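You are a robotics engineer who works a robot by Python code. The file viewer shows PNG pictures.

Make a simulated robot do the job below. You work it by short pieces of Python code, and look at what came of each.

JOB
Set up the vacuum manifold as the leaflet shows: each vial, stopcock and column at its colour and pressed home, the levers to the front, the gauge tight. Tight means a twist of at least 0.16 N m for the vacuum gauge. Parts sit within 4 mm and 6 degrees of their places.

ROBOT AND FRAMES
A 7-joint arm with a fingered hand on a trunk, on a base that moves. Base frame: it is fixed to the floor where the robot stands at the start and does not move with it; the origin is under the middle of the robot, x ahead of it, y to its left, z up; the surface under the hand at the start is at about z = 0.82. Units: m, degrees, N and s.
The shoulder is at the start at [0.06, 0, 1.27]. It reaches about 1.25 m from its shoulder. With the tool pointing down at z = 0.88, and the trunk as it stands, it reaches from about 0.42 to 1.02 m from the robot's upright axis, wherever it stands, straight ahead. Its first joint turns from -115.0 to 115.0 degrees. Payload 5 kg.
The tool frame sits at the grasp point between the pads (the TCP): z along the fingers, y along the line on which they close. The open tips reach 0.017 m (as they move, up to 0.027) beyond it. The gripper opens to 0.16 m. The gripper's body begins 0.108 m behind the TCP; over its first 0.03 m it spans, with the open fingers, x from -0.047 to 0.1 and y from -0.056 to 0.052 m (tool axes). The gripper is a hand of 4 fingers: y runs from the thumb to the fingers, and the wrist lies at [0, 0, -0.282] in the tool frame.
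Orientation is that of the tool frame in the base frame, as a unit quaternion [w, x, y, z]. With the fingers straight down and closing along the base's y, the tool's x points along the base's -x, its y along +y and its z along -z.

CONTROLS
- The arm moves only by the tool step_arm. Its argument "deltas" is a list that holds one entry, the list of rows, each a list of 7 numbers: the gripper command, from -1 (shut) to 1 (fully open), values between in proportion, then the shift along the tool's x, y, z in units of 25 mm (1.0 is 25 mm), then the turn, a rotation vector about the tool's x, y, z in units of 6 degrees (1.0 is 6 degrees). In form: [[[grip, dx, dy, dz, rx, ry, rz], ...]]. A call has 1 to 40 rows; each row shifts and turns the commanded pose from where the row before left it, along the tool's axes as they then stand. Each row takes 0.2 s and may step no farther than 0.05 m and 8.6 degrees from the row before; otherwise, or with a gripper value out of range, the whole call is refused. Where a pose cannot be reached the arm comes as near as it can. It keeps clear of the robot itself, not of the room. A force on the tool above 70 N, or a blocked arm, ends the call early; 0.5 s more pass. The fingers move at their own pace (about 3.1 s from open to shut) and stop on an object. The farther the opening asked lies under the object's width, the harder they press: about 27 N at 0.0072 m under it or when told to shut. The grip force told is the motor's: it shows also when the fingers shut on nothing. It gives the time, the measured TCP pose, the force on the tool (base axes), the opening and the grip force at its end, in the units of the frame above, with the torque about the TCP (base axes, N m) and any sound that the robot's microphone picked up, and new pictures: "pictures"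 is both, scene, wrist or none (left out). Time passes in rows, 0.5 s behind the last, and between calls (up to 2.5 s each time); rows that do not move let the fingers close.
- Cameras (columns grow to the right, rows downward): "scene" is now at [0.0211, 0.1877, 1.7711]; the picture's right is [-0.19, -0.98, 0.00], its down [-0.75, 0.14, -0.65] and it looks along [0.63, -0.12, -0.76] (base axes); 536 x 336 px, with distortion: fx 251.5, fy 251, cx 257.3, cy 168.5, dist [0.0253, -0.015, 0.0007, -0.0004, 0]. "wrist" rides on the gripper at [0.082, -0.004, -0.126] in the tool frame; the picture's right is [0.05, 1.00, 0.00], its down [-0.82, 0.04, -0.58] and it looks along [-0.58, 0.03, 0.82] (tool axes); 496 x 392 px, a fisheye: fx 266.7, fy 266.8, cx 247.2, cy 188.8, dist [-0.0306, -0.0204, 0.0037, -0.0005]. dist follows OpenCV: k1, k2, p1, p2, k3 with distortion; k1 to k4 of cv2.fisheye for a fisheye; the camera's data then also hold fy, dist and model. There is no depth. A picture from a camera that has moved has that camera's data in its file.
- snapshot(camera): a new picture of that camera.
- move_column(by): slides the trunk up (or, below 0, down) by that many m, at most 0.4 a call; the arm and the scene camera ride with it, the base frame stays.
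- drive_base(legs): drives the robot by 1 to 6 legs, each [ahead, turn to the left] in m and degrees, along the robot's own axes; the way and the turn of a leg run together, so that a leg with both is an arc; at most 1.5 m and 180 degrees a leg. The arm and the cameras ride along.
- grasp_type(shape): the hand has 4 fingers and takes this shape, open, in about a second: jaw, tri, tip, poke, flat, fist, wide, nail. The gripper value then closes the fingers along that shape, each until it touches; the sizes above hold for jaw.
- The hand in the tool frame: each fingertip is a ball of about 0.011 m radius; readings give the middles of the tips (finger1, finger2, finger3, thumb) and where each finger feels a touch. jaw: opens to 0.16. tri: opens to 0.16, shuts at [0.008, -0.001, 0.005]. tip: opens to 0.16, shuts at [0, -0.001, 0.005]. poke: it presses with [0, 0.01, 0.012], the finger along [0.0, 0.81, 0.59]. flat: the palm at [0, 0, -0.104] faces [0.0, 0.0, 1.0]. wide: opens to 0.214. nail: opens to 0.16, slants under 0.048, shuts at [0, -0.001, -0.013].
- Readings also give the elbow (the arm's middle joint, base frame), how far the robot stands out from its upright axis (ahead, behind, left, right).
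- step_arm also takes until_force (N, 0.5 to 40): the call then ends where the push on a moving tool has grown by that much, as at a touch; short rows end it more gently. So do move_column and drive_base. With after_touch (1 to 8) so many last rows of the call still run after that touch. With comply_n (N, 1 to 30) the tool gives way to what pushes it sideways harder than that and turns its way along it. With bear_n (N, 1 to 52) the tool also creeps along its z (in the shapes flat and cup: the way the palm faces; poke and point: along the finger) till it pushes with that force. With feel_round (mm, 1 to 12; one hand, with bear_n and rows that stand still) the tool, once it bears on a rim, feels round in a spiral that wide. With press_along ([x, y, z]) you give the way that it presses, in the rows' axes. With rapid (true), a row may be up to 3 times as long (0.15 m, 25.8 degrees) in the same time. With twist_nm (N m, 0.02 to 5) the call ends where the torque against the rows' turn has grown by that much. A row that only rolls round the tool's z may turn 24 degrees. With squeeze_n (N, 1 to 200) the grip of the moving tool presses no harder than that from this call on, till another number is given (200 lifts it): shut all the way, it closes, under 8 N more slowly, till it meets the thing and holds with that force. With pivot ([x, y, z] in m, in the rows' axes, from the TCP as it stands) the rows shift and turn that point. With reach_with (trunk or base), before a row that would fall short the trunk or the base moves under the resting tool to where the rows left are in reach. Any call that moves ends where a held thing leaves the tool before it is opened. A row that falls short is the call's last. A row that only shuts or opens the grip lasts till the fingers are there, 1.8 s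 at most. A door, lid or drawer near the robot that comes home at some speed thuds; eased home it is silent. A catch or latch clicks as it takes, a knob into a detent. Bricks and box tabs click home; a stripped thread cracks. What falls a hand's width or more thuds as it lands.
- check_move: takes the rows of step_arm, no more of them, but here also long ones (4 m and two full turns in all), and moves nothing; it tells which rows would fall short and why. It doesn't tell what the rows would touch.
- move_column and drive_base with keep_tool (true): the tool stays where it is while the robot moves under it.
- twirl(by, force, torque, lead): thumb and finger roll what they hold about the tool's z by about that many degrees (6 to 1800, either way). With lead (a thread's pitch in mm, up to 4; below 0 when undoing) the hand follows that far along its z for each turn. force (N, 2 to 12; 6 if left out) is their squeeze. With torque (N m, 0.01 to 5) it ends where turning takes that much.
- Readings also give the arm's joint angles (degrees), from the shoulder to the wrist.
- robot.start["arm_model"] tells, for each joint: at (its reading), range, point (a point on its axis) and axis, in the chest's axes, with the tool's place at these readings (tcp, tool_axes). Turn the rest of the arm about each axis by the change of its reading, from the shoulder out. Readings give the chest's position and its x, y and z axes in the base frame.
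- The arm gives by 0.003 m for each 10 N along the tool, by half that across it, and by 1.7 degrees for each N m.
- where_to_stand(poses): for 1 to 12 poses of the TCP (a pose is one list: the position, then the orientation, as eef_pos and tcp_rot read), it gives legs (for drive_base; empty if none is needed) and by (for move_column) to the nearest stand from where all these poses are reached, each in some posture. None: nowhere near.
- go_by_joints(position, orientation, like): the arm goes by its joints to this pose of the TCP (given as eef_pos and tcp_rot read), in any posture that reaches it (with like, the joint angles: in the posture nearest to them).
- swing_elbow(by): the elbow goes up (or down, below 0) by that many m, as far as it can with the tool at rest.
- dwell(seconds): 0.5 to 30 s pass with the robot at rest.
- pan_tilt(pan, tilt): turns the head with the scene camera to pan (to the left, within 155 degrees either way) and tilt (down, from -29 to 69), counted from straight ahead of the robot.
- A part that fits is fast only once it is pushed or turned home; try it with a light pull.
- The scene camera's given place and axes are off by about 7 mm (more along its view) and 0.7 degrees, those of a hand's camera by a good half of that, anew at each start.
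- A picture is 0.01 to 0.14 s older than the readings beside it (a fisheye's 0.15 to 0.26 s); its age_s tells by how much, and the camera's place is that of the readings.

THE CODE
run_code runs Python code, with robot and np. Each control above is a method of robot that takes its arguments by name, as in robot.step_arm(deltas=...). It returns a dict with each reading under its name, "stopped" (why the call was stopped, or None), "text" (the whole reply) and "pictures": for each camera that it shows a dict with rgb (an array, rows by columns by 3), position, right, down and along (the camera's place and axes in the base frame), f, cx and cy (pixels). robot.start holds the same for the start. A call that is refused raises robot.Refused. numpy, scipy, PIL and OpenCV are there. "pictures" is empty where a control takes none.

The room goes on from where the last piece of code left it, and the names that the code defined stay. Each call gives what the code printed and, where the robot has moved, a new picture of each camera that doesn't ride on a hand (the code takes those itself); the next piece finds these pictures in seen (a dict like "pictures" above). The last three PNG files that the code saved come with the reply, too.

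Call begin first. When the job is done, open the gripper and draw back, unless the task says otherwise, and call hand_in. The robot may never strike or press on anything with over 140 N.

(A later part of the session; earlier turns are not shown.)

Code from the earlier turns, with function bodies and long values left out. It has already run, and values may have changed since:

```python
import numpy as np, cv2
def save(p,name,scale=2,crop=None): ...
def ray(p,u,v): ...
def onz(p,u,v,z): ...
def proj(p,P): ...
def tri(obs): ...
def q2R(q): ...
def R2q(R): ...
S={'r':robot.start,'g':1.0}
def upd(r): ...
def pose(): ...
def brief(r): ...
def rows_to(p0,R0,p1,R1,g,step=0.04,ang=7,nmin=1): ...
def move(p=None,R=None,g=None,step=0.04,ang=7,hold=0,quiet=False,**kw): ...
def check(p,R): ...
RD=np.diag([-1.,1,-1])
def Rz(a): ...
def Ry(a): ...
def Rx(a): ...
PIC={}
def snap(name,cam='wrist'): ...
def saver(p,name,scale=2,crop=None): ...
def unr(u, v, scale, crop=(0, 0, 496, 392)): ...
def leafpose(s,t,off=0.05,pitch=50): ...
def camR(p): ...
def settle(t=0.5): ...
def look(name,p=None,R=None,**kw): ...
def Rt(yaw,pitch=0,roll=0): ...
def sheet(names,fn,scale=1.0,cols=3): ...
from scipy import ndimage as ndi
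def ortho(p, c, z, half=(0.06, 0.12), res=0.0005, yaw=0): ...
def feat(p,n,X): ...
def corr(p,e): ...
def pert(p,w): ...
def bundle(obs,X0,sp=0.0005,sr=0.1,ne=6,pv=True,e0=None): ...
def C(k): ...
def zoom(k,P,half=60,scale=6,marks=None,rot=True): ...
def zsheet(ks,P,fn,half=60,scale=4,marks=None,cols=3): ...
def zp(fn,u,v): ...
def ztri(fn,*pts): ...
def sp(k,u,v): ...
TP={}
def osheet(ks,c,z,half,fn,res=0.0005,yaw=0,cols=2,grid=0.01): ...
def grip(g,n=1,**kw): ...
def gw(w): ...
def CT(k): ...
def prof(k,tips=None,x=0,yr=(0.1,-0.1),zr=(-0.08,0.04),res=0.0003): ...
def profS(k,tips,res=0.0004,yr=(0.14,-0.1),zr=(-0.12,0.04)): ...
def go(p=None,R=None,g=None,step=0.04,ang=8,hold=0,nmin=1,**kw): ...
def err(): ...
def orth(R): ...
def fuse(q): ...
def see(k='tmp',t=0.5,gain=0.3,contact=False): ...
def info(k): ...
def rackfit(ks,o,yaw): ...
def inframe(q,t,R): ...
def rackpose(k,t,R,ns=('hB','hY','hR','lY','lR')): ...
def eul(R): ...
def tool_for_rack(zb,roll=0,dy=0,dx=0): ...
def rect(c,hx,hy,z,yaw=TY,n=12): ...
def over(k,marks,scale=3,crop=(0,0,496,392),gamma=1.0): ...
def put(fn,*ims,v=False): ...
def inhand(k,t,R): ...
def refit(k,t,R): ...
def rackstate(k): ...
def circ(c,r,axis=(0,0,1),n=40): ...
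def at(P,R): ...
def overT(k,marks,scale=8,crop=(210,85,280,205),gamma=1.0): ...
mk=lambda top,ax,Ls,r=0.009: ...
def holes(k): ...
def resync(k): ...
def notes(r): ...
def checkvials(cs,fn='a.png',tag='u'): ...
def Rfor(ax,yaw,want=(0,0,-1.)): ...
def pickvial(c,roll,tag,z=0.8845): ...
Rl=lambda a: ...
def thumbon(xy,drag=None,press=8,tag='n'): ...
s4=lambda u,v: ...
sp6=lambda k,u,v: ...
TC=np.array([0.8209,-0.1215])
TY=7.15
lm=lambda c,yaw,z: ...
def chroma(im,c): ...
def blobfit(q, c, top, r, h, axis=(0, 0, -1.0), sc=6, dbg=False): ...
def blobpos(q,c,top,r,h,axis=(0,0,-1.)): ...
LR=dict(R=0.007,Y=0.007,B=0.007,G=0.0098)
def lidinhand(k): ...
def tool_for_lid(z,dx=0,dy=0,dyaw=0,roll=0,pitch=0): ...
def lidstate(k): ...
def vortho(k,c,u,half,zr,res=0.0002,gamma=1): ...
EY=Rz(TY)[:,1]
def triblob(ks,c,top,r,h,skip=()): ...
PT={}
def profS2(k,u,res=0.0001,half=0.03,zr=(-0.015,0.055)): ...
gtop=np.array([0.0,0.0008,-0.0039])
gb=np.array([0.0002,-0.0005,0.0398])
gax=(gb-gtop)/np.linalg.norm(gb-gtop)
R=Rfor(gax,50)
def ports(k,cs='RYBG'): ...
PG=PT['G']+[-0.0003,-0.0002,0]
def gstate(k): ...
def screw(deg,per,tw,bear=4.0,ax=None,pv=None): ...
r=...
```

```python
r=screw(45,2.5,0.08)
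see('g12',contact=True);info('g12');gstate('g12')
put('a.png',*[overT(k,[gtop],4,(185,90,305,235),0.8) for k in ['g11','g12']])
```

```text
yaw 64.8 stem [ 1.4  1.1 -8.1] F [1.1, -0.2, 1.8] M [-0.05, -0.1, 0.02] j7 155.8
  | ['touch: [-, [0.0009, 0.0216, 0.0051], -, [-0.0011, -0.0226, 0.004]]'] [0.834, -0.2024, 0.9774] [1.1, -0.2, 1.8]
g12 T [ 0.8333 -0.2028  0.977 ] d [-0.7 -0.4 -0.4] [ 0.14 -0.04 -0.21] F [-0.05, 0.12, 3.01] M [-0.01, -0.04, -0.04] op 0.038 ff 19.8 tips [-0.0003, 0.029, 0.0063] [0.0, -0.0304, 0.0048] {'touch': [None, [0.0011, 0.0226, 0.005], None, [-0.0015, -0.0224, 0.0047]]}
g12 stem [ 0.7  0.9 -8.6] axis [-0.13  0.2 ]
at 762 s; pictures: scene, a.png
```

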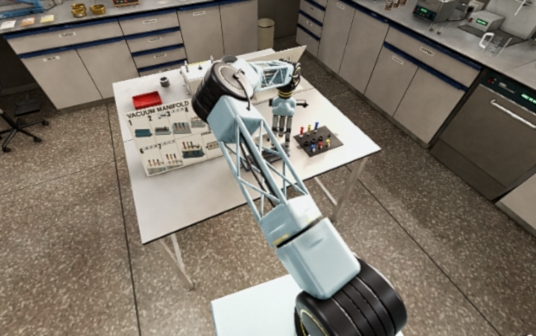

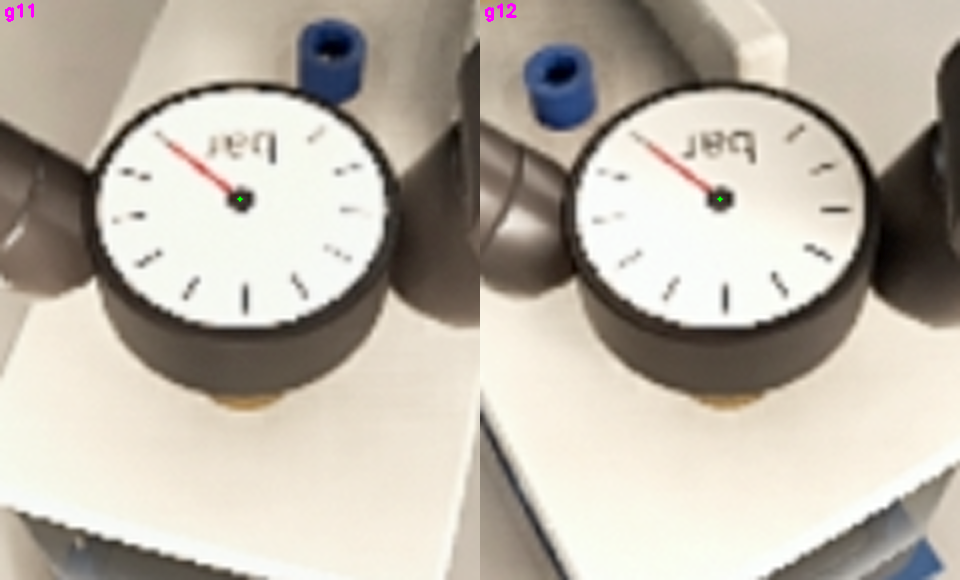

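```python
r=upd(robot.step_arm(deltas=[[[S['g'],0,0,0,0,0,0]]*4],bear_n=1,press_along=[0,0,1]))
r=grip(gw(0.054),3);see('g13',contact=True);info('g13');resync('g13')
def dial(k,z):
    q=C(k);P=np.array([*PG[:2],z])
    for it in range(2):
        im,W_=ortho(q,P,z,(0.026,0.026),0.0002);f=ndi.gaussian_filter(im.astype(float).sum(2),1);c=f.shape[0]//2
        hub=f[c-20:c+20,c-20:c+20];w=np.clip(np.percentile(hub,70)*0.5+hub.min()*0.5-hub,0,None);P=(W_[c-20:c+20,c-20:c+20]*w[...,None]).sum((0,1))/w.sum()
    return P
Rr=Rt(-295);P0=np.array([*PG[:2],1.02])
go(at(P0,Rr),Rr,step=0.008);see('g14',gain=0.5)
for k,yw_ in [('g15',-180),('g16',-65),('g17',50)]:
    Rr=Rt(yw_);go(at(P0,Rr),Rr);see(k);print(PIC[k]['r']['joint angles'])
ks=['g13','g14','g15','g16','g17']
GD,er=tri([(C(k),*proj(C(k),dial(k,0.981))) for k in ks]);print(GD,GD-PG,er)
put('a.png',*[over(k,[GD],3,(185,70,305,235),0.8) for k in ks[:4]])
```

```text
g13 T [ 0.8334 -0.2027  0.9768] d [-0.6 -0.3 -0.6] [ 0.18  0.07 -0.2 ] F [0.06, -0.11, -0.24] M [0.02, -0.01, 0.0] op 0.055 ff 0.1 tips [0.0005, 0.0378, 0.0052] [0.0002, -0.0397, 0.0037] {}
[-10.3, 58.1, -44.0, 78.5, 42.6, 60.3, 48.6]
[2.7, 51.4, -19.9, 78.4, 19.2, 53.3, -52.1]
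[19.1, 50.1, 7.2, 78.6, -7.1, 51.8, -150.1]
[ 0.8321 -0.2033  0.9823] [ 0.0002 -0.      0.0366] [array([0.6, 0.1]), array([ 0.2, -0.1]), array([-0.4, -0.7]), array([-0.4,  0.6]), array([-0.,  0.])]
at 779 s; pictures: scene, a.png
```

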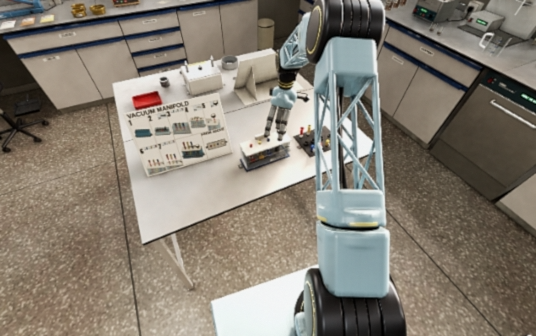

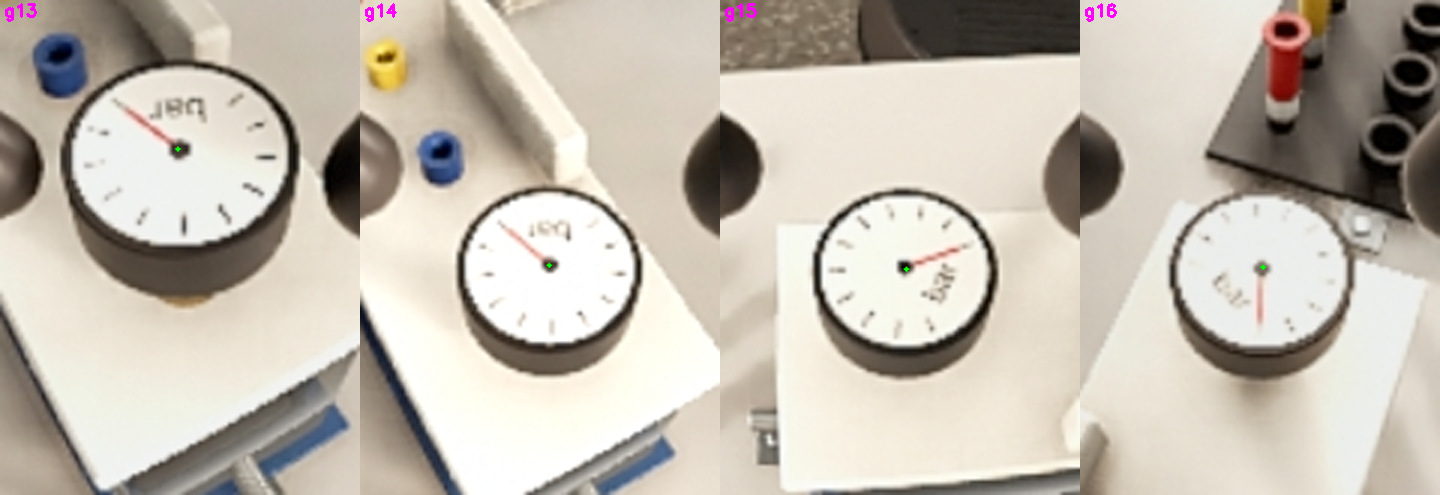

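```python
R=Rt(50);PCg=np.array([0,-0.0002,0.0048]);Pg=np.array([*GD[:2],0.9738])
r=go(Pg-R@PCg,R,step=0.004,until_force=2.5);see('g18');info('g18')
r=grip(gw(0.03),4,squeeze_n=22);see('g19',contact=True);info('g19')
gax=np.array([0,0,1.]);gb=np.array([0,-0.0002,0.0398])
r=upd(robot.step_arm(deltas=[[[S['g'],0,0,0,0,0,0]]*6],bear_n=4,press_along=[0,0,1]));notes(r)
for i in range(6):
    r=screw(50,2,0.08)
    if r['stopped'] or r['wrist_torque'][2]>0.11: break
see('g20',contact=True);info('g20');gstate('g20')
put('a.png',*[overT(k,[gtop],4,(185,90,305,235),0.8) for k in ['g19','g20']])
```

```text
g18 T [ 0.8322 -0.2029  0.9792] d [0.4 0.4 1. ] [0.03 0.04 0.04] F [-0.24, -0.51, 0.13] M [-0.04, -0.01, 0.04] op 0.055 ff 0.1 tips [0.0005, 0.0378, 0.0052] [0.0002, -0.0397, 0.0037] {}
g19 T [ 0.8324 -0.2029  0.979 ] d [0.4 0.2 0.1] [0.03 0.06 0.09] F [-0.47, -0.27, -0.22] M [-0.01, -0.04, 0.05] op 0.0398 ff 21.9 tips [-0.0002, 0.0285, 0.0063] [-0.0002, -0.0309, 0.0033] {'touch': [None, [-0.0008, 0.0217, 0.0065], None, [0.0007, -0.0229, 0.0039]]}
  | ['touch: [-, [-0.0008, 0.0225, 0.0045], -, [0.0015, -0.0216, 0.0031]]'] [0.832, -0.203, 0.9777] [-0.85, 0.02, 2.92]
yaw 0.3 stem [ 0.3  0.5 -8.1] F [-0.5, 0.4, 3.2] M [0.05, -0.01, 0.04] j7 -108.1
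  | ['touch: [-, [-0.0012, 0.0221, 0.0053], -, [0.0009, -0.0217, 0.0027]]'] [0.8321, -0.2026, 0.9774] [-0.5, 0.4, 3.2]
yaw -49.8 stem [-0.4  1.  -9.5] F [-1.0, -0.6, 5.6] M [-0.01, 0.02, 0.0] j7 -65.5
  | ['touch: [-, [-0.0008, 0.0216, 0.0044], -, [0.0014, -0.0216, 0.0023]]'] [0.8314, -0.2022, 0.976] [-1.0, -0.6, 5.6]
yaw -99.8 stem [-0.6  1.1 -9.6] F [-0.4, 0.9, 3.0] M [-0.04, -0.05, -0.01] j7 -22.1
  | ['touch: [-, [-0.0005, 0.0225, 0.0046], -, [0.001, -0.0217, 0.0036]]'] [0.8314, -0.2022, 0.9759] [-0.4, 0.9, 3.0]
yaw -149.6 stem [-0.3  0.8 -9.8] F [-1.3, -0.4, 2.7] M [0.01, -0.04, 0.02] j7 21.9
  | ['touch: [-, [-0.0005, 0.0217, 0.0058], -, [0.0006, -0.0229, 0.0039]]'] [0.8315, -0.2025, 0.9757] [-1.3, -0.4, 2.7]
yaw 160.3 stem [ 0.1 -0.4 -7.8] F [0.5, 1.7, 3.5] M [-0.04, 0.04, 0.02] j7 66.9
  | ['touch: [-, [-0.001, 0.0217, 0.0049], -, [0.0012, -0.022, 0.0038]]'] [0.8318, -0.2039, 0.9777] [0.5, 1.7, 3.5]
yaw 110.2 stem [ 0.1 -0.7 -8.1] F [-0.8, 0.0, 3.0] M [-0.02, 0.02, 0.02] j7 113.6
  | ['touch: [-, [-0.0009, 0.0221, 0.0054], -, [0.0005, -0.022, 0.0043]]'] [0.8317, -0.2039, 0.9774] [-0.8, 0.0, 3.0]
g20 T [ 0.8315 -0.2035  0.9768] d [-0.2  0.4 -0.6] [-0.12  0.08 -0.03] F [-0.05, -0.02, 4.12] M [-0.02, 0.03, -0.01] op 0.04 ff 21.8 tips [0.0003, 0.029, 0.0048] [-0.0001, -0.0313, 0.0034] {'touch': [None, [-0.0007, 0.0217, 0.0052], None, [0.0009, -0.0221, 0.0033]]}
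g20 stem [-0.2 -0.3 -8.8] axis [ 0.02 -0.19]
at 819 s; pictures: scene, a.png
```

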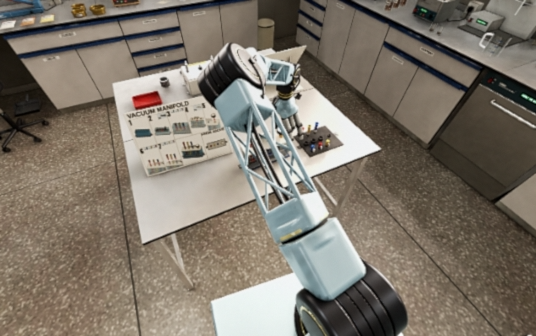

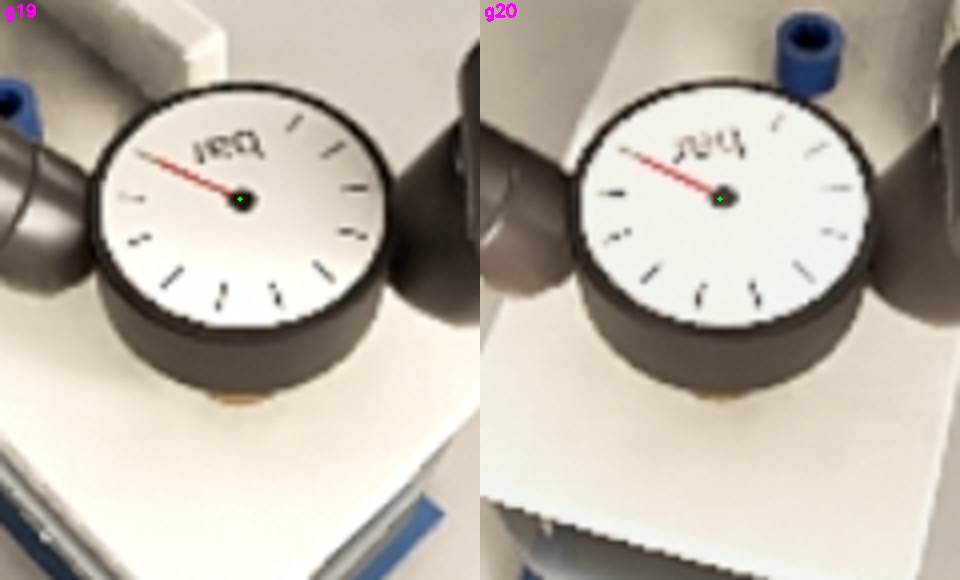

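```python
r=screw(46,2,0.08)
def letgo():
    r=upd(robot.step_arm(deltas=[[[S['g'],0,0,0,0,0,0]]*4],bear_n=1,press_along=[0,0,1]))
    r=grip(gw(0.054),3);S['cmd']=pose();see('tmp',contact=True);resync('tmp')
    go(S['cmd'][0]+[0,0,0.045],step=0.008)
if not r['stopped']:
    letgo();go([0.82,-0.2,1.04],Rt(-150),g=gw(0.12));go([0.80,-0.2,1.05],Rt(7))
    R=Rt(7,-52);go([0.73,-0.21,1.0],R);r=go([0.745,-0.21,0.948],R,step=0.01,until_force=3);see('g21');info('g21')
    put('a.png',vortho('g21',PG,-EY,0.035,(0.925,0.99),0.00008,0.8))
```

```text
yaw 64.3 stem [-0.2  0.6 -9. ] F [-0.5, -0.8, 5.5] M [0.0, 0.04, 0.06] j7 157.1
  | ['touch: [-, [-0.0011, 0.0218, 0.0058], -, [0.0006, -0.0216, 0.0035]]'] [0.8315, -0.2025, 0.9765] [-0.5, -0.8, 5.5]
g21 T [ 0.7449 -0.2101  0.9481] d [-0.1 -0.1  0.1] [ 0.09 -0.04 -0.41] F [-0.25, 0.25, -0.25] M [-0.01, -0.01, 0.0] op 0.1182 ff 0.0 tips [0.0005, 0.0698, 0.0063] [0.0006, -0.0721, 0.0048] {}
at 843 s; pictures: scene, a.png
```

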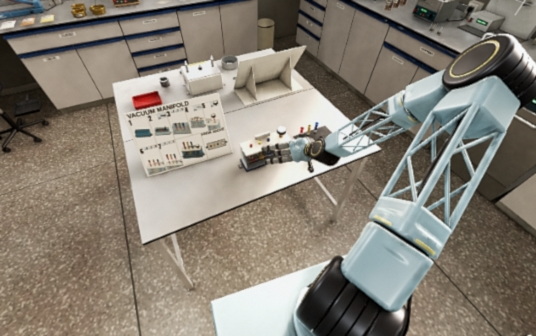

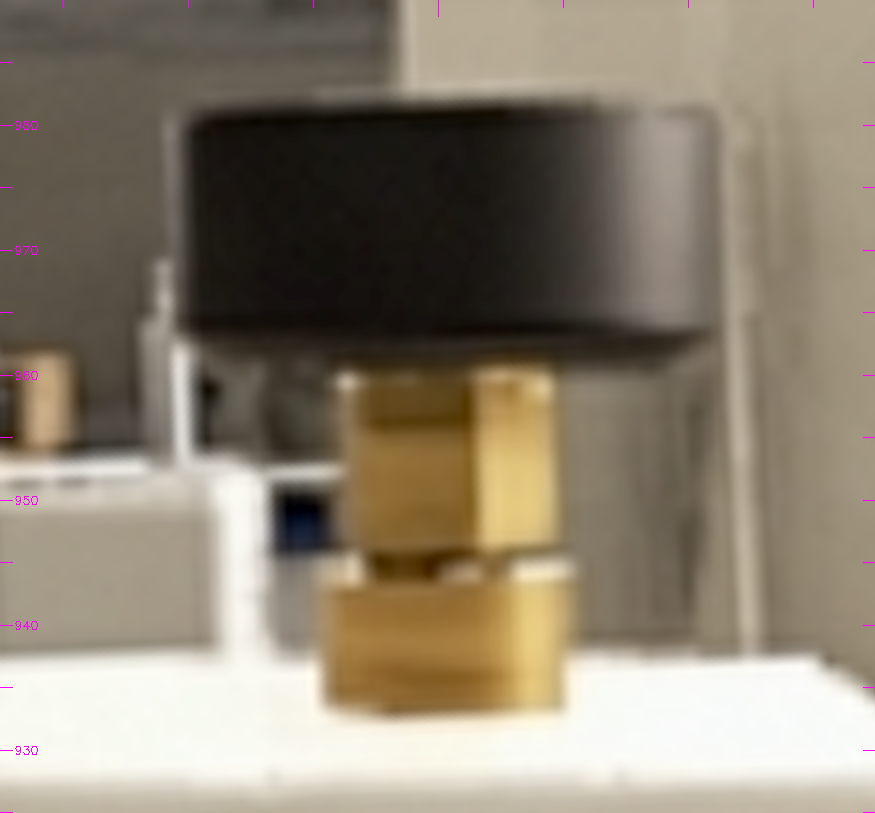

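```python
go([0.73,-0.21,1.0],R);go([0.80,-0.2,1.05],Rt(7));print(upd(robot.swing_elbow(by=0.15))['joint angles']);S['cmd']=pose()
def regrip(z,tag):
    R=Rt(50);Pg=np.array([*GD[:2],z])
    go(Pg+[0,0,0.045]-R@PCg,R,g=gw(0.054),hold=3);see(tag+'a',gain=0.6);print(PIC[tag+'a']['r']['joint angles'],dial(tag+'a',0.9815)-GD)
    r=go(Pg-R@PCg,R,step=0.004,until_force=2.5);see(tag+'b');print(dial(tag+'b',0.9815)-GD)
    r=grip(gw(0.03),4,squeeze_n=22);see(tag+'c',contact=True);info(tag+'c')
    r=upd(robot.step_arm(deltas=[[[S['g'],0,0,0,0,0,0]]*6],bear_n=4,press_along=[0,0,1]))
regrip(0.973,'g22')
for i in range(7):
    r=screw(48,2,0.08)
    if r['stopped'] or r['wrist_torque'][2]>0.11 or r['joint angles'][6]>125: break
see('g23',contact=True);info('g23');gstate('g23')
put('a.png',*[overT(k,[gtop],4,(185,90,305,235),0.8) for k in ['g22c','g23']])
```

```text
[18.9, 45.3, 5.8, 84.4, -5.3, 50.7, -108.7]
[24.5, 51.0, 16.0, 78.7, -15.6, 52.1, -144.3] [-0.0008 -0.0006 -0.0008]
[-0.0013 -0.0002 -0.0008]
g22c T [ 0.8326 -0.2031  0.9787] d [ 0.5 -0.2  0.6] [ 0.1   0.   -0.05] F [0.16, 0.34, 0.22] M [0.01, 0.02, 0.0] op 0.0383 ff 22.4 tips [0.0, 0.0293, 0.0053] [-0.0007, -0.0309, 0.0035] {'touch': [None, [-0.0001, 0.0211, 0.0065], None, [0.0007, -0.0202, 0.004]]}
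yaw 2.3 stem [-0.3 -0.3 -6.7] F [-0.7, 2.1, 4.4] M [0.09, 0.0, 0.02] j7 -103.6
  | ['touch: [-, [0.0003, 0.0214, 0.0064], -, [0.0002, -0.0209, 0.0043]]'] [0.8315, -0.2036, 0.9788] [-0.7, 2.1, 4.4]
yaw -45.8 stem [ 1.3 -1.1 -7.9] F [-0.9, -0.7, 5.6] M [0.01, -0.07, 0.01] j7 -63.0
  | ['touch: [-, [0.0002, 0.0216, 0.0063], -, [0.0001, -0.0225, 0.0037]]'] [0.8332, -0.2043, 0.9776] [-0.9, -0.7, 5.6]
yaw -93.8 stem [ 0.8 -1.2 -8.1] F [0.2, 0.5, 4.8] M [-0.02, -0.08, 0.03] j7 -22.3
  | ['touch: [-, [0.0, 0.022, 0.0061], -, [0.0002, -0.022, 0.0046]]'] [0.8327, -0.2045, 0.9774] [0.2, 0.5, 4.8]
yaw -141.9 stem [ 0.8 -1.2 -8.2] F [0.8, -0.1, 2.8] M [-0.06, -0.11, 0.03] j7 19.4
  | ['touch: [-, [0.0003, 0.0214, 0.0056], -, [0.0003, -0.0226, 0.0039]]'] [0.8327, -0.2045, 0.9773] [0.8, -0.1, 2.8]
yaw 170.4 stem [ 0.5 -0.  -7.2] F [-0.2, -0.1, 3.5] M [-0.03, 0.03, 0.05] j7 61.6
  | ['touch: [-, [0.0001, 0.0213, 0.0058], -, [-0.0002, -0.022, 0.0038]]'] [0.8324, -0.2033, 0.9783] [-0.2, -0.1, 3.5]
yaw 122.2 stem [ 0.6 -0.2 -7.5] F [0.2, -0.3, 3.3] M [-0.08, 0.08, 0.02] j7 104.9
  | ['touch: [-, [-0.0003, 0.0216, 0.0059], -, [0.0001, -0.0222, 0.0034]]'] [0.8322, -0.2036, 0.978] [0.2, -0.3, 3.3]
yaw 74.3 stem [ 0.1 -0.8 -9.4] F [-0.8, -0.1, 5.0] M [-0.01, 0.07, 0.0] j7 149.6
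  | ['touch: [-, [-0.0002, 0.0208, 0.0058], -, [0.0, -0.0217, 0.0042]]'] [0.8319, -0.2039, 0.9761] [-0.8, -0.1, 5.0]
g23 T [ 0.8319 -0.203   0.9766] d [0.  0.9 0.5] [ 0.08  0.06 -0.2 ] F [0.21, -0.84, 4.02] M [0.0, 0.07, 0.04] op 0.0381 ff 22.4 tips [0.0, 0.0293, 0.0053] [-0.0005, -0.0315, 0.0033] {'touch': [None, [-0.0004, 0.0213, 0.0062], None, [0.0, -0.0224, 0.0041]]}
g23 stem [ 0.1  0.1 -8.9] axis [-0.24 -0.06]
at 893 s; pictures: scene, a.png
```

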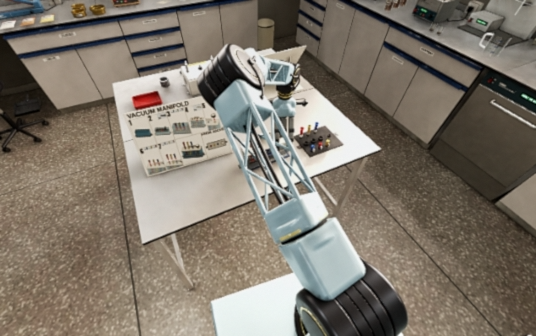

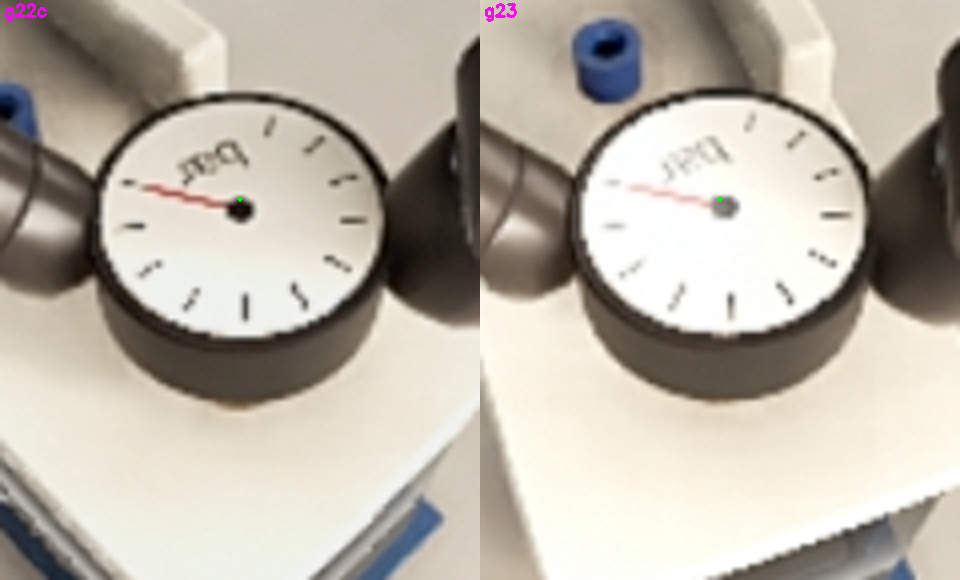

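```python
def sidegauge(k):
    go([0.82,-0.2,1.04],Rt(-150),g=gw(0.12));go([0.80,-0.2,1.05],Rt(7))
    R=Rt(7,-52);go([0.73,-0.21,1.0],R);r=go([0.745,-0.21,0.948],R,step=0.01,until_force=3);see(k);info(k)
    go([0.73,-0.21,1.0],R);go([0.80,-0.2,1.05],Rt(7));upd(robot.swing_elbow(by=0.15));S['cmd']=pose()
letgo();sidegauge('g24')
put('a.png',*[vortho(k,PG,-EY,0.025,(0.925,0.99),0.00008,0.8) for k in ['g21','g24']])
```

```text
g24 T [ 0.7453 -0.2107  0.9483] d [ 0.5 -1.1  0.5] [0.25 0.12 0.04] F [0.27, 0.11, 0.19] M [0.0, 0.02, 0.02] op 0.1158 ff 0.0 tips [0.0003, 0.0702, 0.0054] [0.0002, -0.0719, 0.0039] {}
at 916 s; pictures: scene, a.png
```

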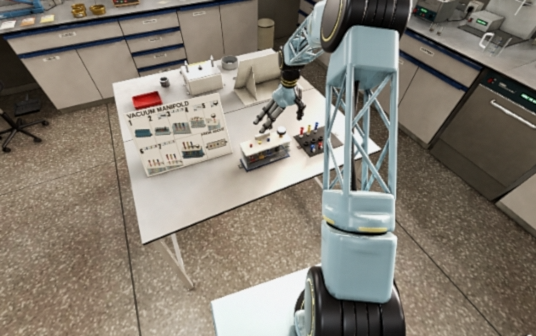

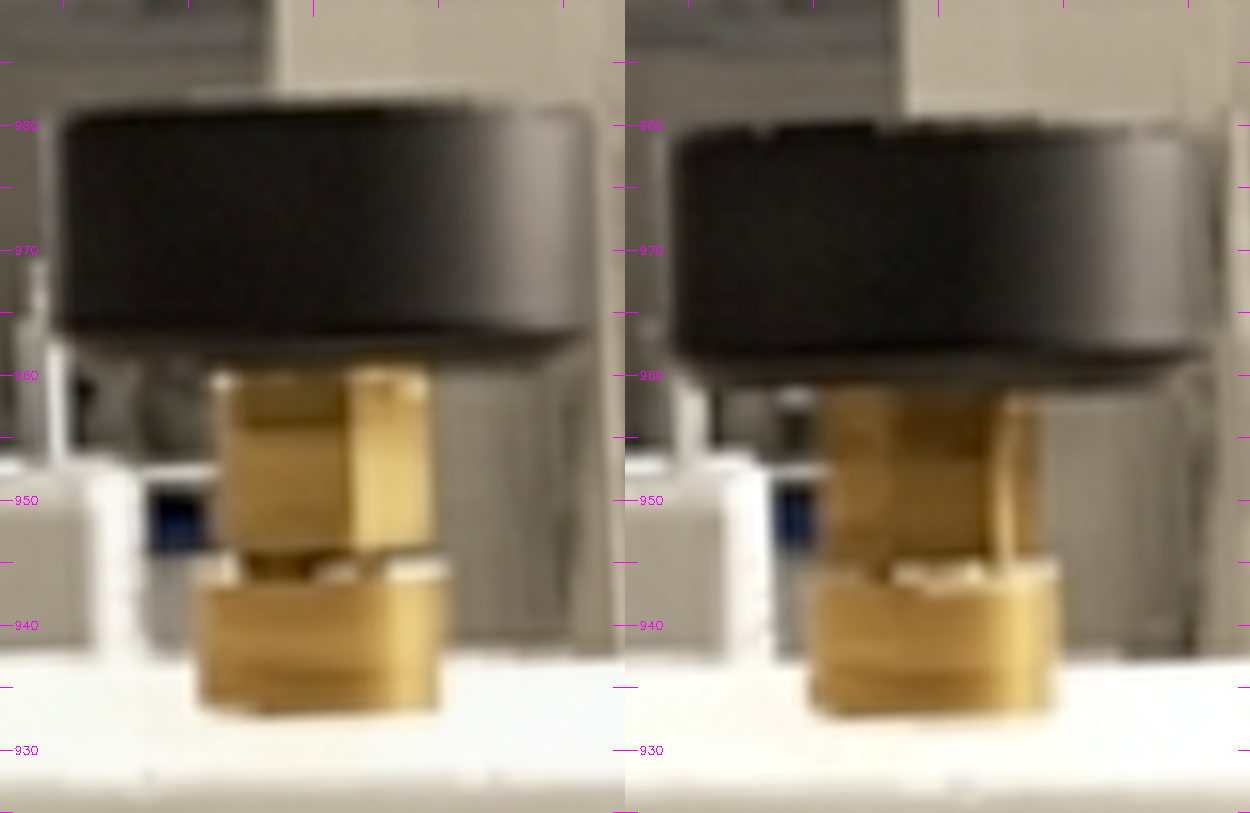

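```python
GD=GD+[-0.0002,0.0002,0]
regrip(0.9718,'g25')
for i in range(9):
    r=screw(36,1.5,0.08)
    if r['stopped'] or r['wrist_torque'][2]>0.11 or r['joint angles'][6]>125: break
see('g26',contact=True);info('g26');gstate('g26')
put('a.png',*[overT(k,[gtop],4,(185,90,305,235),0.8) for k in ['g25c','g26']])
```

```text
[27.5, 52.2, 21.3, 78.2, -21.0, 53.8, -140.9] [-0.0008 -0.0008 -0.0008]
[-0.0013 -0.0018 -0.0008]
g25c T [ 0.8309 -0.2025  0.9779] d [-0.7  0.3  1.4] [-0.15 -0.1   0.1 ] F [-0.12, 0.08, 0.16] M [-0.03, -0.02, -0.02] op 0.0404 ff 22.1 tips [-0.0003, 0.0287, 0.0049] [-0.0002, -0.0314, 0.0029] {'touch': [None, [0.0001, 0.0205, 0.0046], None, [-0.0001, -0.0217, 0.003]]}
yaw 18.2 stem [-1.2  0.3 -9.8] F [-0.2, -0.4, 0.2] M [0.03, 0.0, -0.02] j7 -113.3
  | ['touch: [-, [-0.0002, 0.0214, 0.0047], -, [-0.0003, -0.0221, 0.0033]]', 'stopped in row 22: the torque grew by the amount asked; the commanded pose is now the measured one'] [0.8306, -0.2029, 0.9757] [-0.2, -0.4, 0.2]
g26 T [ 0.8306 -0.2029  0.9754] d [-0.   0.  -0.3] [ 0.02 -0.03 -0.16] F [-0.02, -0.14, 1.43] M [0.03, 0.0, -0.02] op 0.0404 ff 21.9 tips [-0.0003, 0.0287, 0.0049] [-0.0002, -0.0314, 0.0029] {'touch': [None, [0.0007, 0.0219, 0.0051], None, [-0.0001, -0.0225, 0.0028]]}
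g26 stem [ -1.2   0.3 -10.1] axis [-0.01  0.24]
at 932 s; pictures: scene, a.png
```

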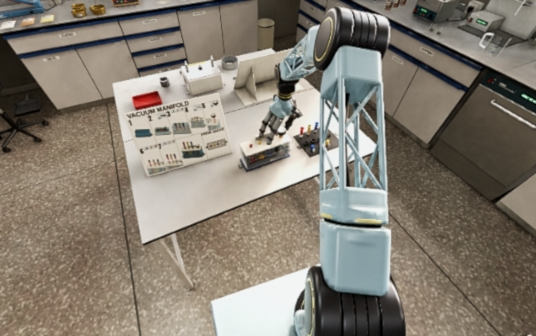

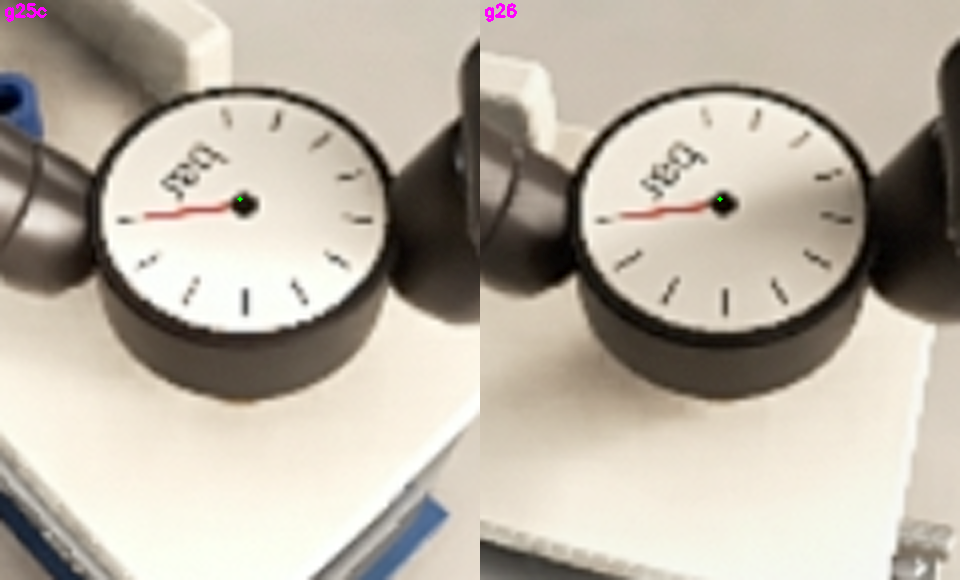

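```python
def Mz(n=5):
    v=[upd(robot.dwell(seconds=0.5)) for i in range(n)]
    return np.mean([r['wrist_torque'] for r in v],0),np.mean([r['mean force'] for r in v],0)
def needle(k):
    q=C(k);c=dial(k,0.980);im,W_=ortho(q,c,0.980,(0.016,0.016),0.0001);f=np.clip(im[...,0].astype(float)-im[...,1]-25,0,None);d=(W_[...,:2]-c[:2]);m=(d*f[...,None]).sum((0,1));return np.degrees(np.arctan2(m[1],m[0]))
print(Mz(),needle('g26'))
for i in range(10):
    v=gax*1.0/6
    r=upd(robot.step_arm(deltas=[[[S['g'],0,0,0,*map(float,v)]]*2],bear_n=4,pivot=list(map(float,gb)),press_along=[0,0,1]))
    M_,F_=Mz();S['cmd']=pose();see('g27',contact=True)
    print(i,'yaw %.1f'%eul(pose()[1]@RD.T)[0],'needle %.1f'%needle('g27'),M_,F_,[l for l in r['text'].split('\n') if 'sound' in l or 'stop' in l or 'heard' in l])
    if M_[2]>0.14: break
```

```text
(array([-0.01 ,  0.016, -0.014]), array([-0.342, -0.194,  0.792])) 119.89253933276787
0 yaw 16.4 needle 119.1 [-0.016  0.018  0.096] [-0.424  0.202  2.944] []
1 yaw 14.6 needle 117.5 [0.014 0.018 0.116] [-0.628 -0.126  3.184] []
2 yaw 12.6 needle 115.7 [-0.008  0.016  0.15 ] [-0.806 -0.322  3.042] []
at 946 s; pictures: scene
```

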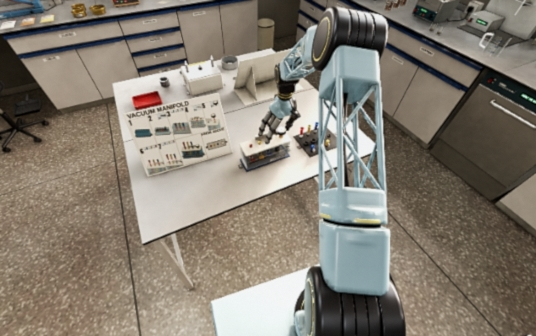

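```python
for i in range(10):
    v=gax*0.75/6
    r=upd(robot.step_arm(deltas=[[[S['g'],0,0,0,*map(float,v)]]*2],bear_n=5,pivot=list(map(float,gb)),press_along=[0,0,1]))
    M_,F_=Mz(7);S['cmd']=pose();see('g28',contact=True)
    print(i,'yaw %.1f'%eul(pose()[1]@RD.T)[0],'needle %.1f'%needle('g28'),M_,F_,[l for l in r['text'].split('\n') if 'sound' in l or 'stop' in l or 'heard' in l or 'touch' in l])
    if M_[2]>0.215: break
put('a.png',*[over(k,[rect(TC,0.041,0.116,0.9335,TY)],2,(100,40,420,300)) for k in ['g26','g28']])
```

```text
0 yaw 11.1 needle 114.5 [-0.0071  0.0186  0.15  ] [-1.3129 -0.0586  4.85  ] ['touch: [-, [0.0007, 0.0212, 0.0051], -, [-0.0006, -0.0214, 0.0032]]']
1 yaw 9.4 needle 112.9 [-0.0057  0.0143  0.1786] [-0.7871  0.6214  5.0014] ['touch: [-, [0.0002, 0.0223, 0.0049], -, [0.0008, -0.0217, 0.0034]]']
2 yaw 7.9 needle 111.4 [-0.0529  0.0029  0.1929] [-1.0729  1.0829  5.24  ] ['touch: [-, [-0.0001, 0.0216, 0.0051], -, [-0.0004, -0.0205, 0.0028]]']
3 yaw 6.4 needle 109.5 [-0.0671 -0.01    0.2229] [-0.6957 -0.0629  5.0014] ['touch: [-, [0.0003, 0.0218, 0.0056], -, [0.0, -0.0225, 0.0045]]']
at 965 s; pictures: scene, a.png
```

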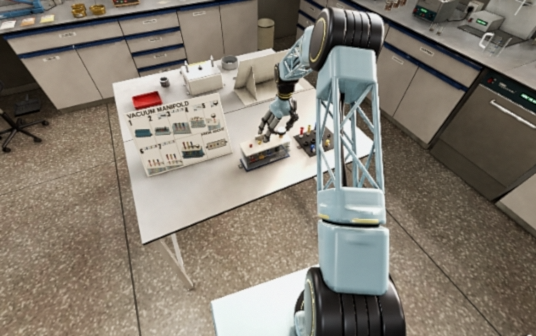

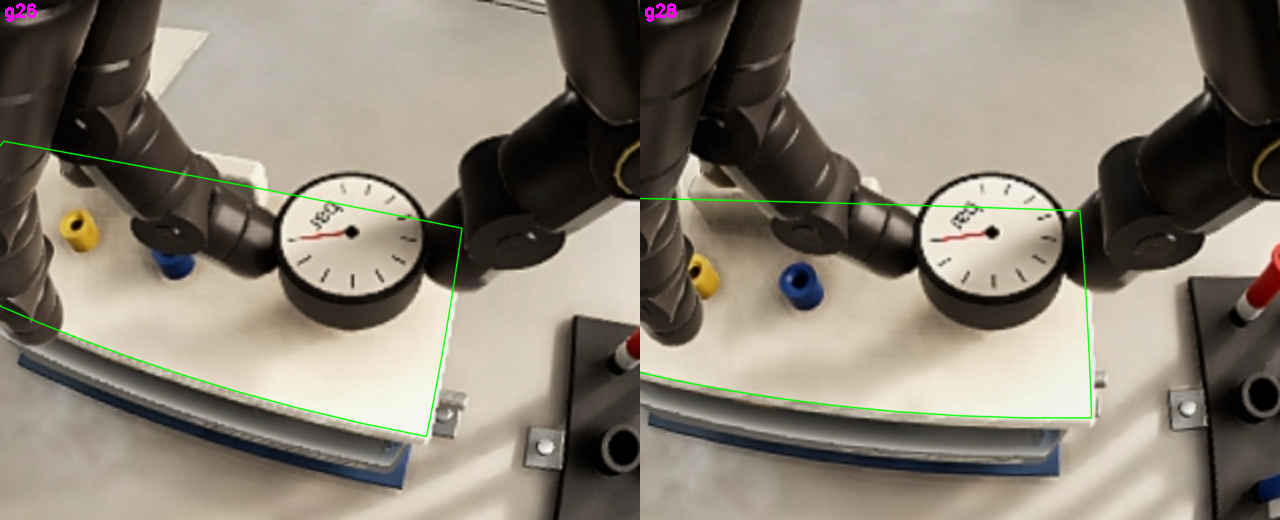

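```python
v=gax*0.6/6
r=upd(robot.step_arm(deltas=[[[S['g'],0,0,0,*map(float,v)]]*2],bear_n=5,pivot=list(map(float,gb)),press_along=[0,0,1]));notes(r)
M_,F_=Mz(8);S['cmd']=pose();see('g29',contact=True);print(M_,F_,needle('g29'))
r=grip(gw(0.054),3);notes(r);see('g30',contact=True);resync('g30');print(needle('g30'),Mz(5))
go(S['cmd'][0]+[0,0,0.05],step=0.008)
vs=[('Q0',[0.86,-0.10,1.04],Rt(7,0)),('Q1',[0.82,-0.09,1.04],Rt(-83,0)),('Q2',[0.80,-0.10,1.04],Rt(-173,0))]
for k,P,R in vs:
    go(P,R,g=gw(0.09));see(k,0.8);ports(k,'RYB')
print(needle('Q0'))
sheet([v[0] for v in vs],'a.png',1.05,3)
```

```text
| ['touch: [-, [-0.0003, 0.0216, 0.005], -, [0.0001, -0.0222, 0.0048]]'] [0.8308, -0.203, 0.9757] [-1.7, -0.9, 4.9]
[-0.085 -0.     0.22 ] [-1.1187 -0.4362  4.89  ] 108.51226367124056
  | [] [0.831, -0.203, 0.9756] [-0.39, -0.16, 0.51]
108.49874190931342 (array([ 0.006,  0.02 , -0.022]), array([0.032, 0.262, 0.146]))
Q0 {'R': ([-0.5, 1.6], 0.95), 'Y': ([-0.9, 1.5], 0.95), 'B': ([-1.5, 1.6], 0.9)}
Q1 {'R': ([-0.7, 1.3], 0.91), 'Y': ([-1.1, 1.2], 0.92), 'B': ([-1.5, 1.4], 0.87)}
Q2 {'R': ([0.0, 0.8], 0.95), 'Y': ([-0.9, 0.7], 0.91), 'B': ([-0.8, 0.7], 0.87)}
109.02968048552012
at 987 s; pictures: scene, a.png
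```

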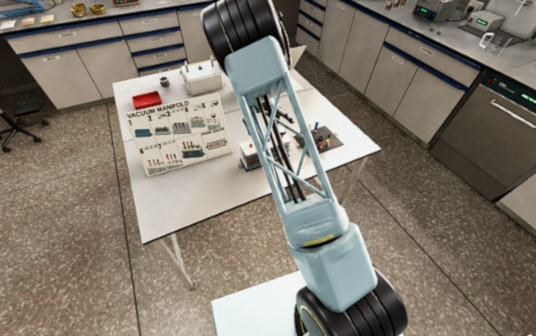

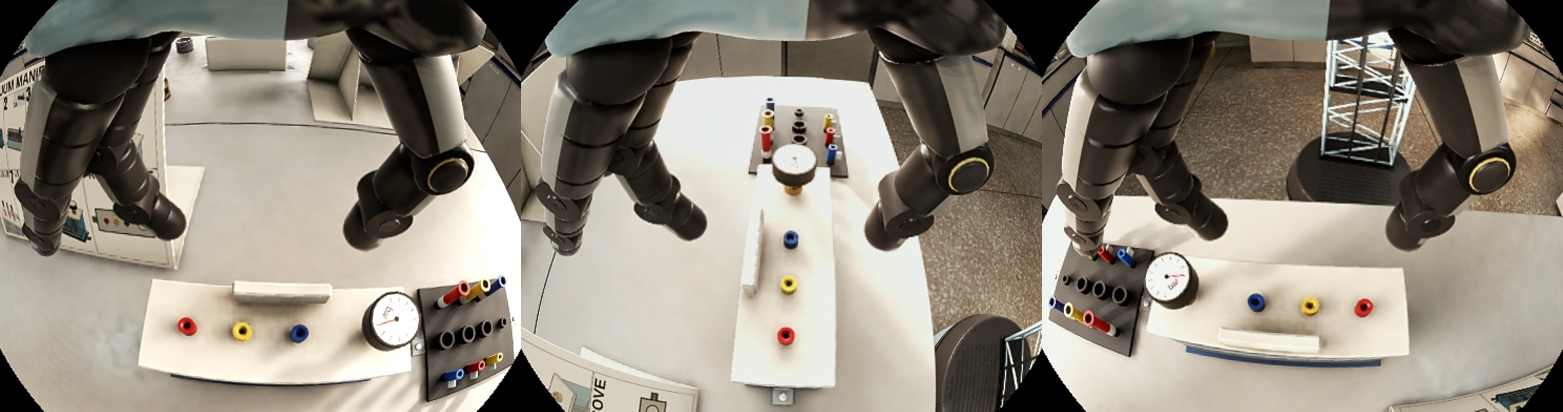

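```python
for c in 'RYB':
    P,er=triblob(['Q0','Q1','Q2'],c,PT[c]+[-0.0008,0.0012,0],LR[c],0.0125);print(c,P,(P-PT[c])*1000,er.tolist());PT[c]=P
go([0.80,-0.3,1.05],Rt(-90));upd(robot.swing_elbow(by=0.15));S['cmd']=pose()
vs=[('S0',[0.79,-0.40,0.95],Rt(-173,0)),('S1',[0.79,-0.41,0.95],Rt(-83,0)),('S2',[0.85,-0.405,0.95],Rt(7,0)),('S3',[0.80,-0.38,0.95],Rt(52,0))]
for k,P,R in vs:
    go([P[0],P[1],0.99],R,g=gw(0.09));go(P,R);see(k,0.8);print(k,PIC[k]['r']['joint angles'])
SP={}
for c in 'BRY':
    SP[c],er=triblob([v[0] for v in vs],c,TP['s'+c],0.007,0.030);print(c,SP[c],er.tolist())
osheet([v[0] for v in vs],TP['sR'],0.851,(0.03,0.065),'a.png',0.00018,7,2)
```

```text
R [ 0.8117 -0.0471  0.9456] [-0.4237  1.2724 -0.5453] [[-0.5, -0.2], [0.3, -0.0], [-0.5, 0.3]]
Y [ 0.8169 -0.0917  0.9466] [-0.9694  1.1089 -0.0491] [[-0.5, -0.1], [0.1, 0.1], [-0.5, 0.0]]
B [ 0.8221 -0.1362  0.9467] [-1.26    0.9394 -0.8684] [[-0.6, -0.1], [0.2, -0.0], [-0.6, 0.1]]
S0 [14.2, 61.7, -26.7, 70.7, 29.3, 54.1, 37.2]
S1 [25.0, 59.3, -8.0, 70.3, 8.8, 50.7, -41.6]
S2 [31.6, 66.4, 10.4, 55.2, -11.2, 59.3, -118.8]
S3 [37.8, 60.4, 19.5, 71.0, -21.8, 52.1, -156.4]
B [ 0.7861 -0.3631  0.8656] [[-0.1, 0.3], [0.1, -0.3], [-0.5, 0.3], [0.2, -0.0]]
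R [ 0.7917 -0.4077  0.866 ] [[-0.2, 0.2], [0.0, -0.2], [-0.6, 0.2], [0.1, 0.1]]
Y [ 0.7972 -0.4524  0.8645] [[-0.1, -0.1], [-0.0, 0.1], [-0.1, 0.1], [0.1, -0.1]]
at 1008 s; pictures: scene, a.png
```

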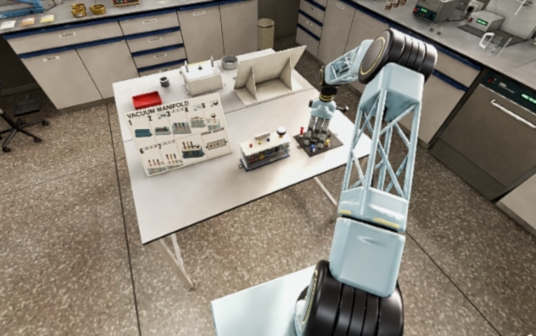

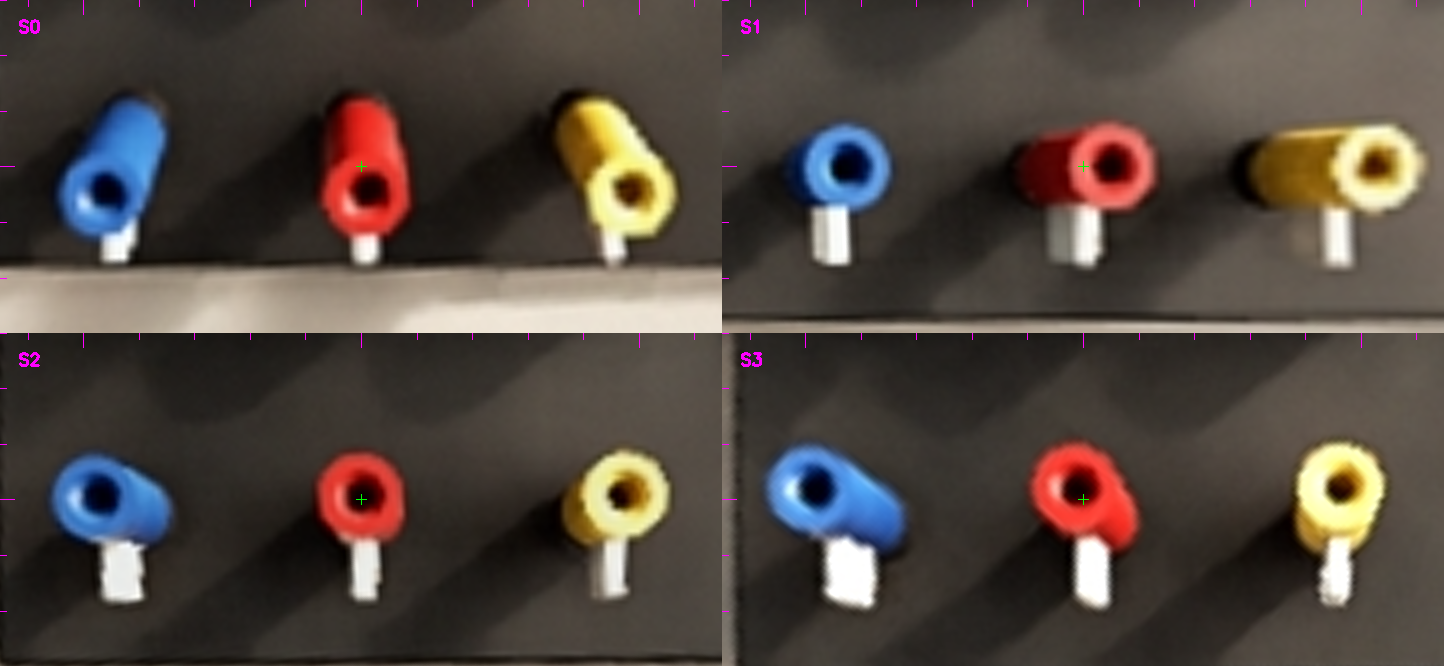

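```python
import inspect
print(S)
print(pose())
print(SP, PT)
print(list(PIC.keys())[-20:])
```

```text
{'r': {'stopped': None, 'text': 'time_s: 1007.6\neef_pos: [0.7998, -0.3799, 0.9484]\ntcp_rot: [-0.001, -0.441, 0.898, -0.001]\nforce: [0.2, 0.3, -0.1]\nmean force: [-0.07, 0.11, -0.04]\nwrist_torque: [0.0, 0.0, -0.02]\nopening: 0.0894\nfinger_force: 0.1\nshape: tip\nfingertips: [[0.0301, 0.1243, -0.0146], [0.0001, 0.0554, 0.0067], [-0.0298, 0.1235, -0.0147], [-0.0001, -0.0559, 0.0041]]\njoint angles: [37.8, 60.4, 19.5, 71.0, -21.8, 52.1, -156.4]\nelbow: [0.4276, -0.2652, 1.4825]\ntrunk travel left (down, up): [-0.626, 0.364]\nrobot x, y, heading: [-0.002, -0.0008, 0.1]\nstands out: [0.885, 0.31, 0.35, 0.472]\nchest position: [0.0005, 0.0008, 1.2703]\nchest axes: [[1.0, 0.0, -0.0001], [0.0, 1.0, 0.0001], [0.0001, -0.0001, 1.0]]\nhead pan, tilt: [-18.1, 50.0]', 'time_s': 1007.6, 'eef_pos': [0.7998, -0.3799, 0.9484], 'tcp_rot': [-0.001, -0.441, 0.898, -0.001], 'force': [0.2, 0.3, -0.1], 'mean force': [-0.07, 0.11, -0.04], 'wrist_torque': [0.0, 0.0, -0.02], 'opening': 0.0894, 'finger_force': 0.1, 'shape': 'tip', 'fingertips': [[0.0301, 0.1243, -0.0146], [0.0001, 0.0554, 0.0067], [-0.0298, 0.1235, -0.0147], [-0.0001, -0.0559, 0.0041]], 'joint angles': [37.8, 60.4, 19.5, 71.0, -21.8, 52.1, -156.4], 'elbow': [0.4276, -0.2652, 1.4825], 'trunk travel left (down, up)': [-0.626, 0.364], 'robot x, y, heading': [-0.002, -0.0008, 0.1], 'stands out': [0.885, 0.31, 0.35, 0.472], 'chest position': [0.0005, 0.0008, 1.2703], 'chest axes': [[1.0, 0.0, -0.0001], [0.0, 1.0, 0.0001], [0.0001, -0.0001, 1.0]], 'head pan, tilt': [-18.1, 50.0], 'pictures': {}}, 'g': 0.125, 'cmd': (array([ 0.7999, -0.38  ,  0.9495]), array([[-0.6146, -0.7888,  0.0003],
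       [-0.7888,  0.6146, -0.0016],
       [ 0.0011, -0.0012, -1.    ]]))}
(array([ 0.7998, -0.3799,  0.9484]), array([[-0.6114, -0.7913, -0.0009],
       [-0.7913,  0.6114, -0.0027],
       [ 0.0027, -0.0009, -1.    ]]))
{'B': array([ 0.7861, -0.3631,  0.8656]), 'R': array([ 0.7917, -0.4077,  0.866 ]), 'Y': array([ 0.7972, -0.4524,  0.8645])} {'R': array([ 0.8117, -0.0471,  0.9456]), 'Y': array([ 0.8169, -0.0917,  0.9466]), 'B': array([ 0.8221, -0.1362,  0.9467]), 'G': array([ 0.8321, -0.203 ,  0.9457])}
['g22a', 'g22b', 'g22c', 'g23', 'g24', 'g25a', 'g25b', 'g25c', 'g26', 'g27', 'g28', 'g29', 'g30', 'Q0', 'Q1', 'Q2', 'S0', 'S1', 'S2', 'S3']
at 1008 s; pictures: none, as the robot has not moved
```

```python
for k in ['S0','S1','S2','S3']:
    print(k,PIC[k]['T'][0],eul(PIC[k]['T'][1]))
ims=[over(k,[],scale=2) for k in ['S0','S1','S2','S3']]
put('a.png',np.hstack(ims[:2]),np.hstack(ims[2:]),v=True)
print([k for k in PIC.keys()][:15])
```

```text
S0 [ 0.7901 -0.3999  0.9511] [   6.907    -0.0787 -179.915 ]
S1 [ 0.7876 -0.4101  0.9526] [ 96.7623   0.1499 179.872 ]
S2 [ 0.8513 -0.4053  0.9494] [-172.7623   -0.1898 -179.8935]
S3 [ 0.7998 -0.3799  0.9491] [-127.7416   -0.2013 -179.7701]
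['w0', 's0', 'leaf0', 'leafU0', 'leafU1', 'leafU2', 'leafL0', 'leafL1', 'leafL2', 't0', 't1', 'y0', 'tmp', 'c0', 'c1']
at 1008 s; pictures: a.png
```

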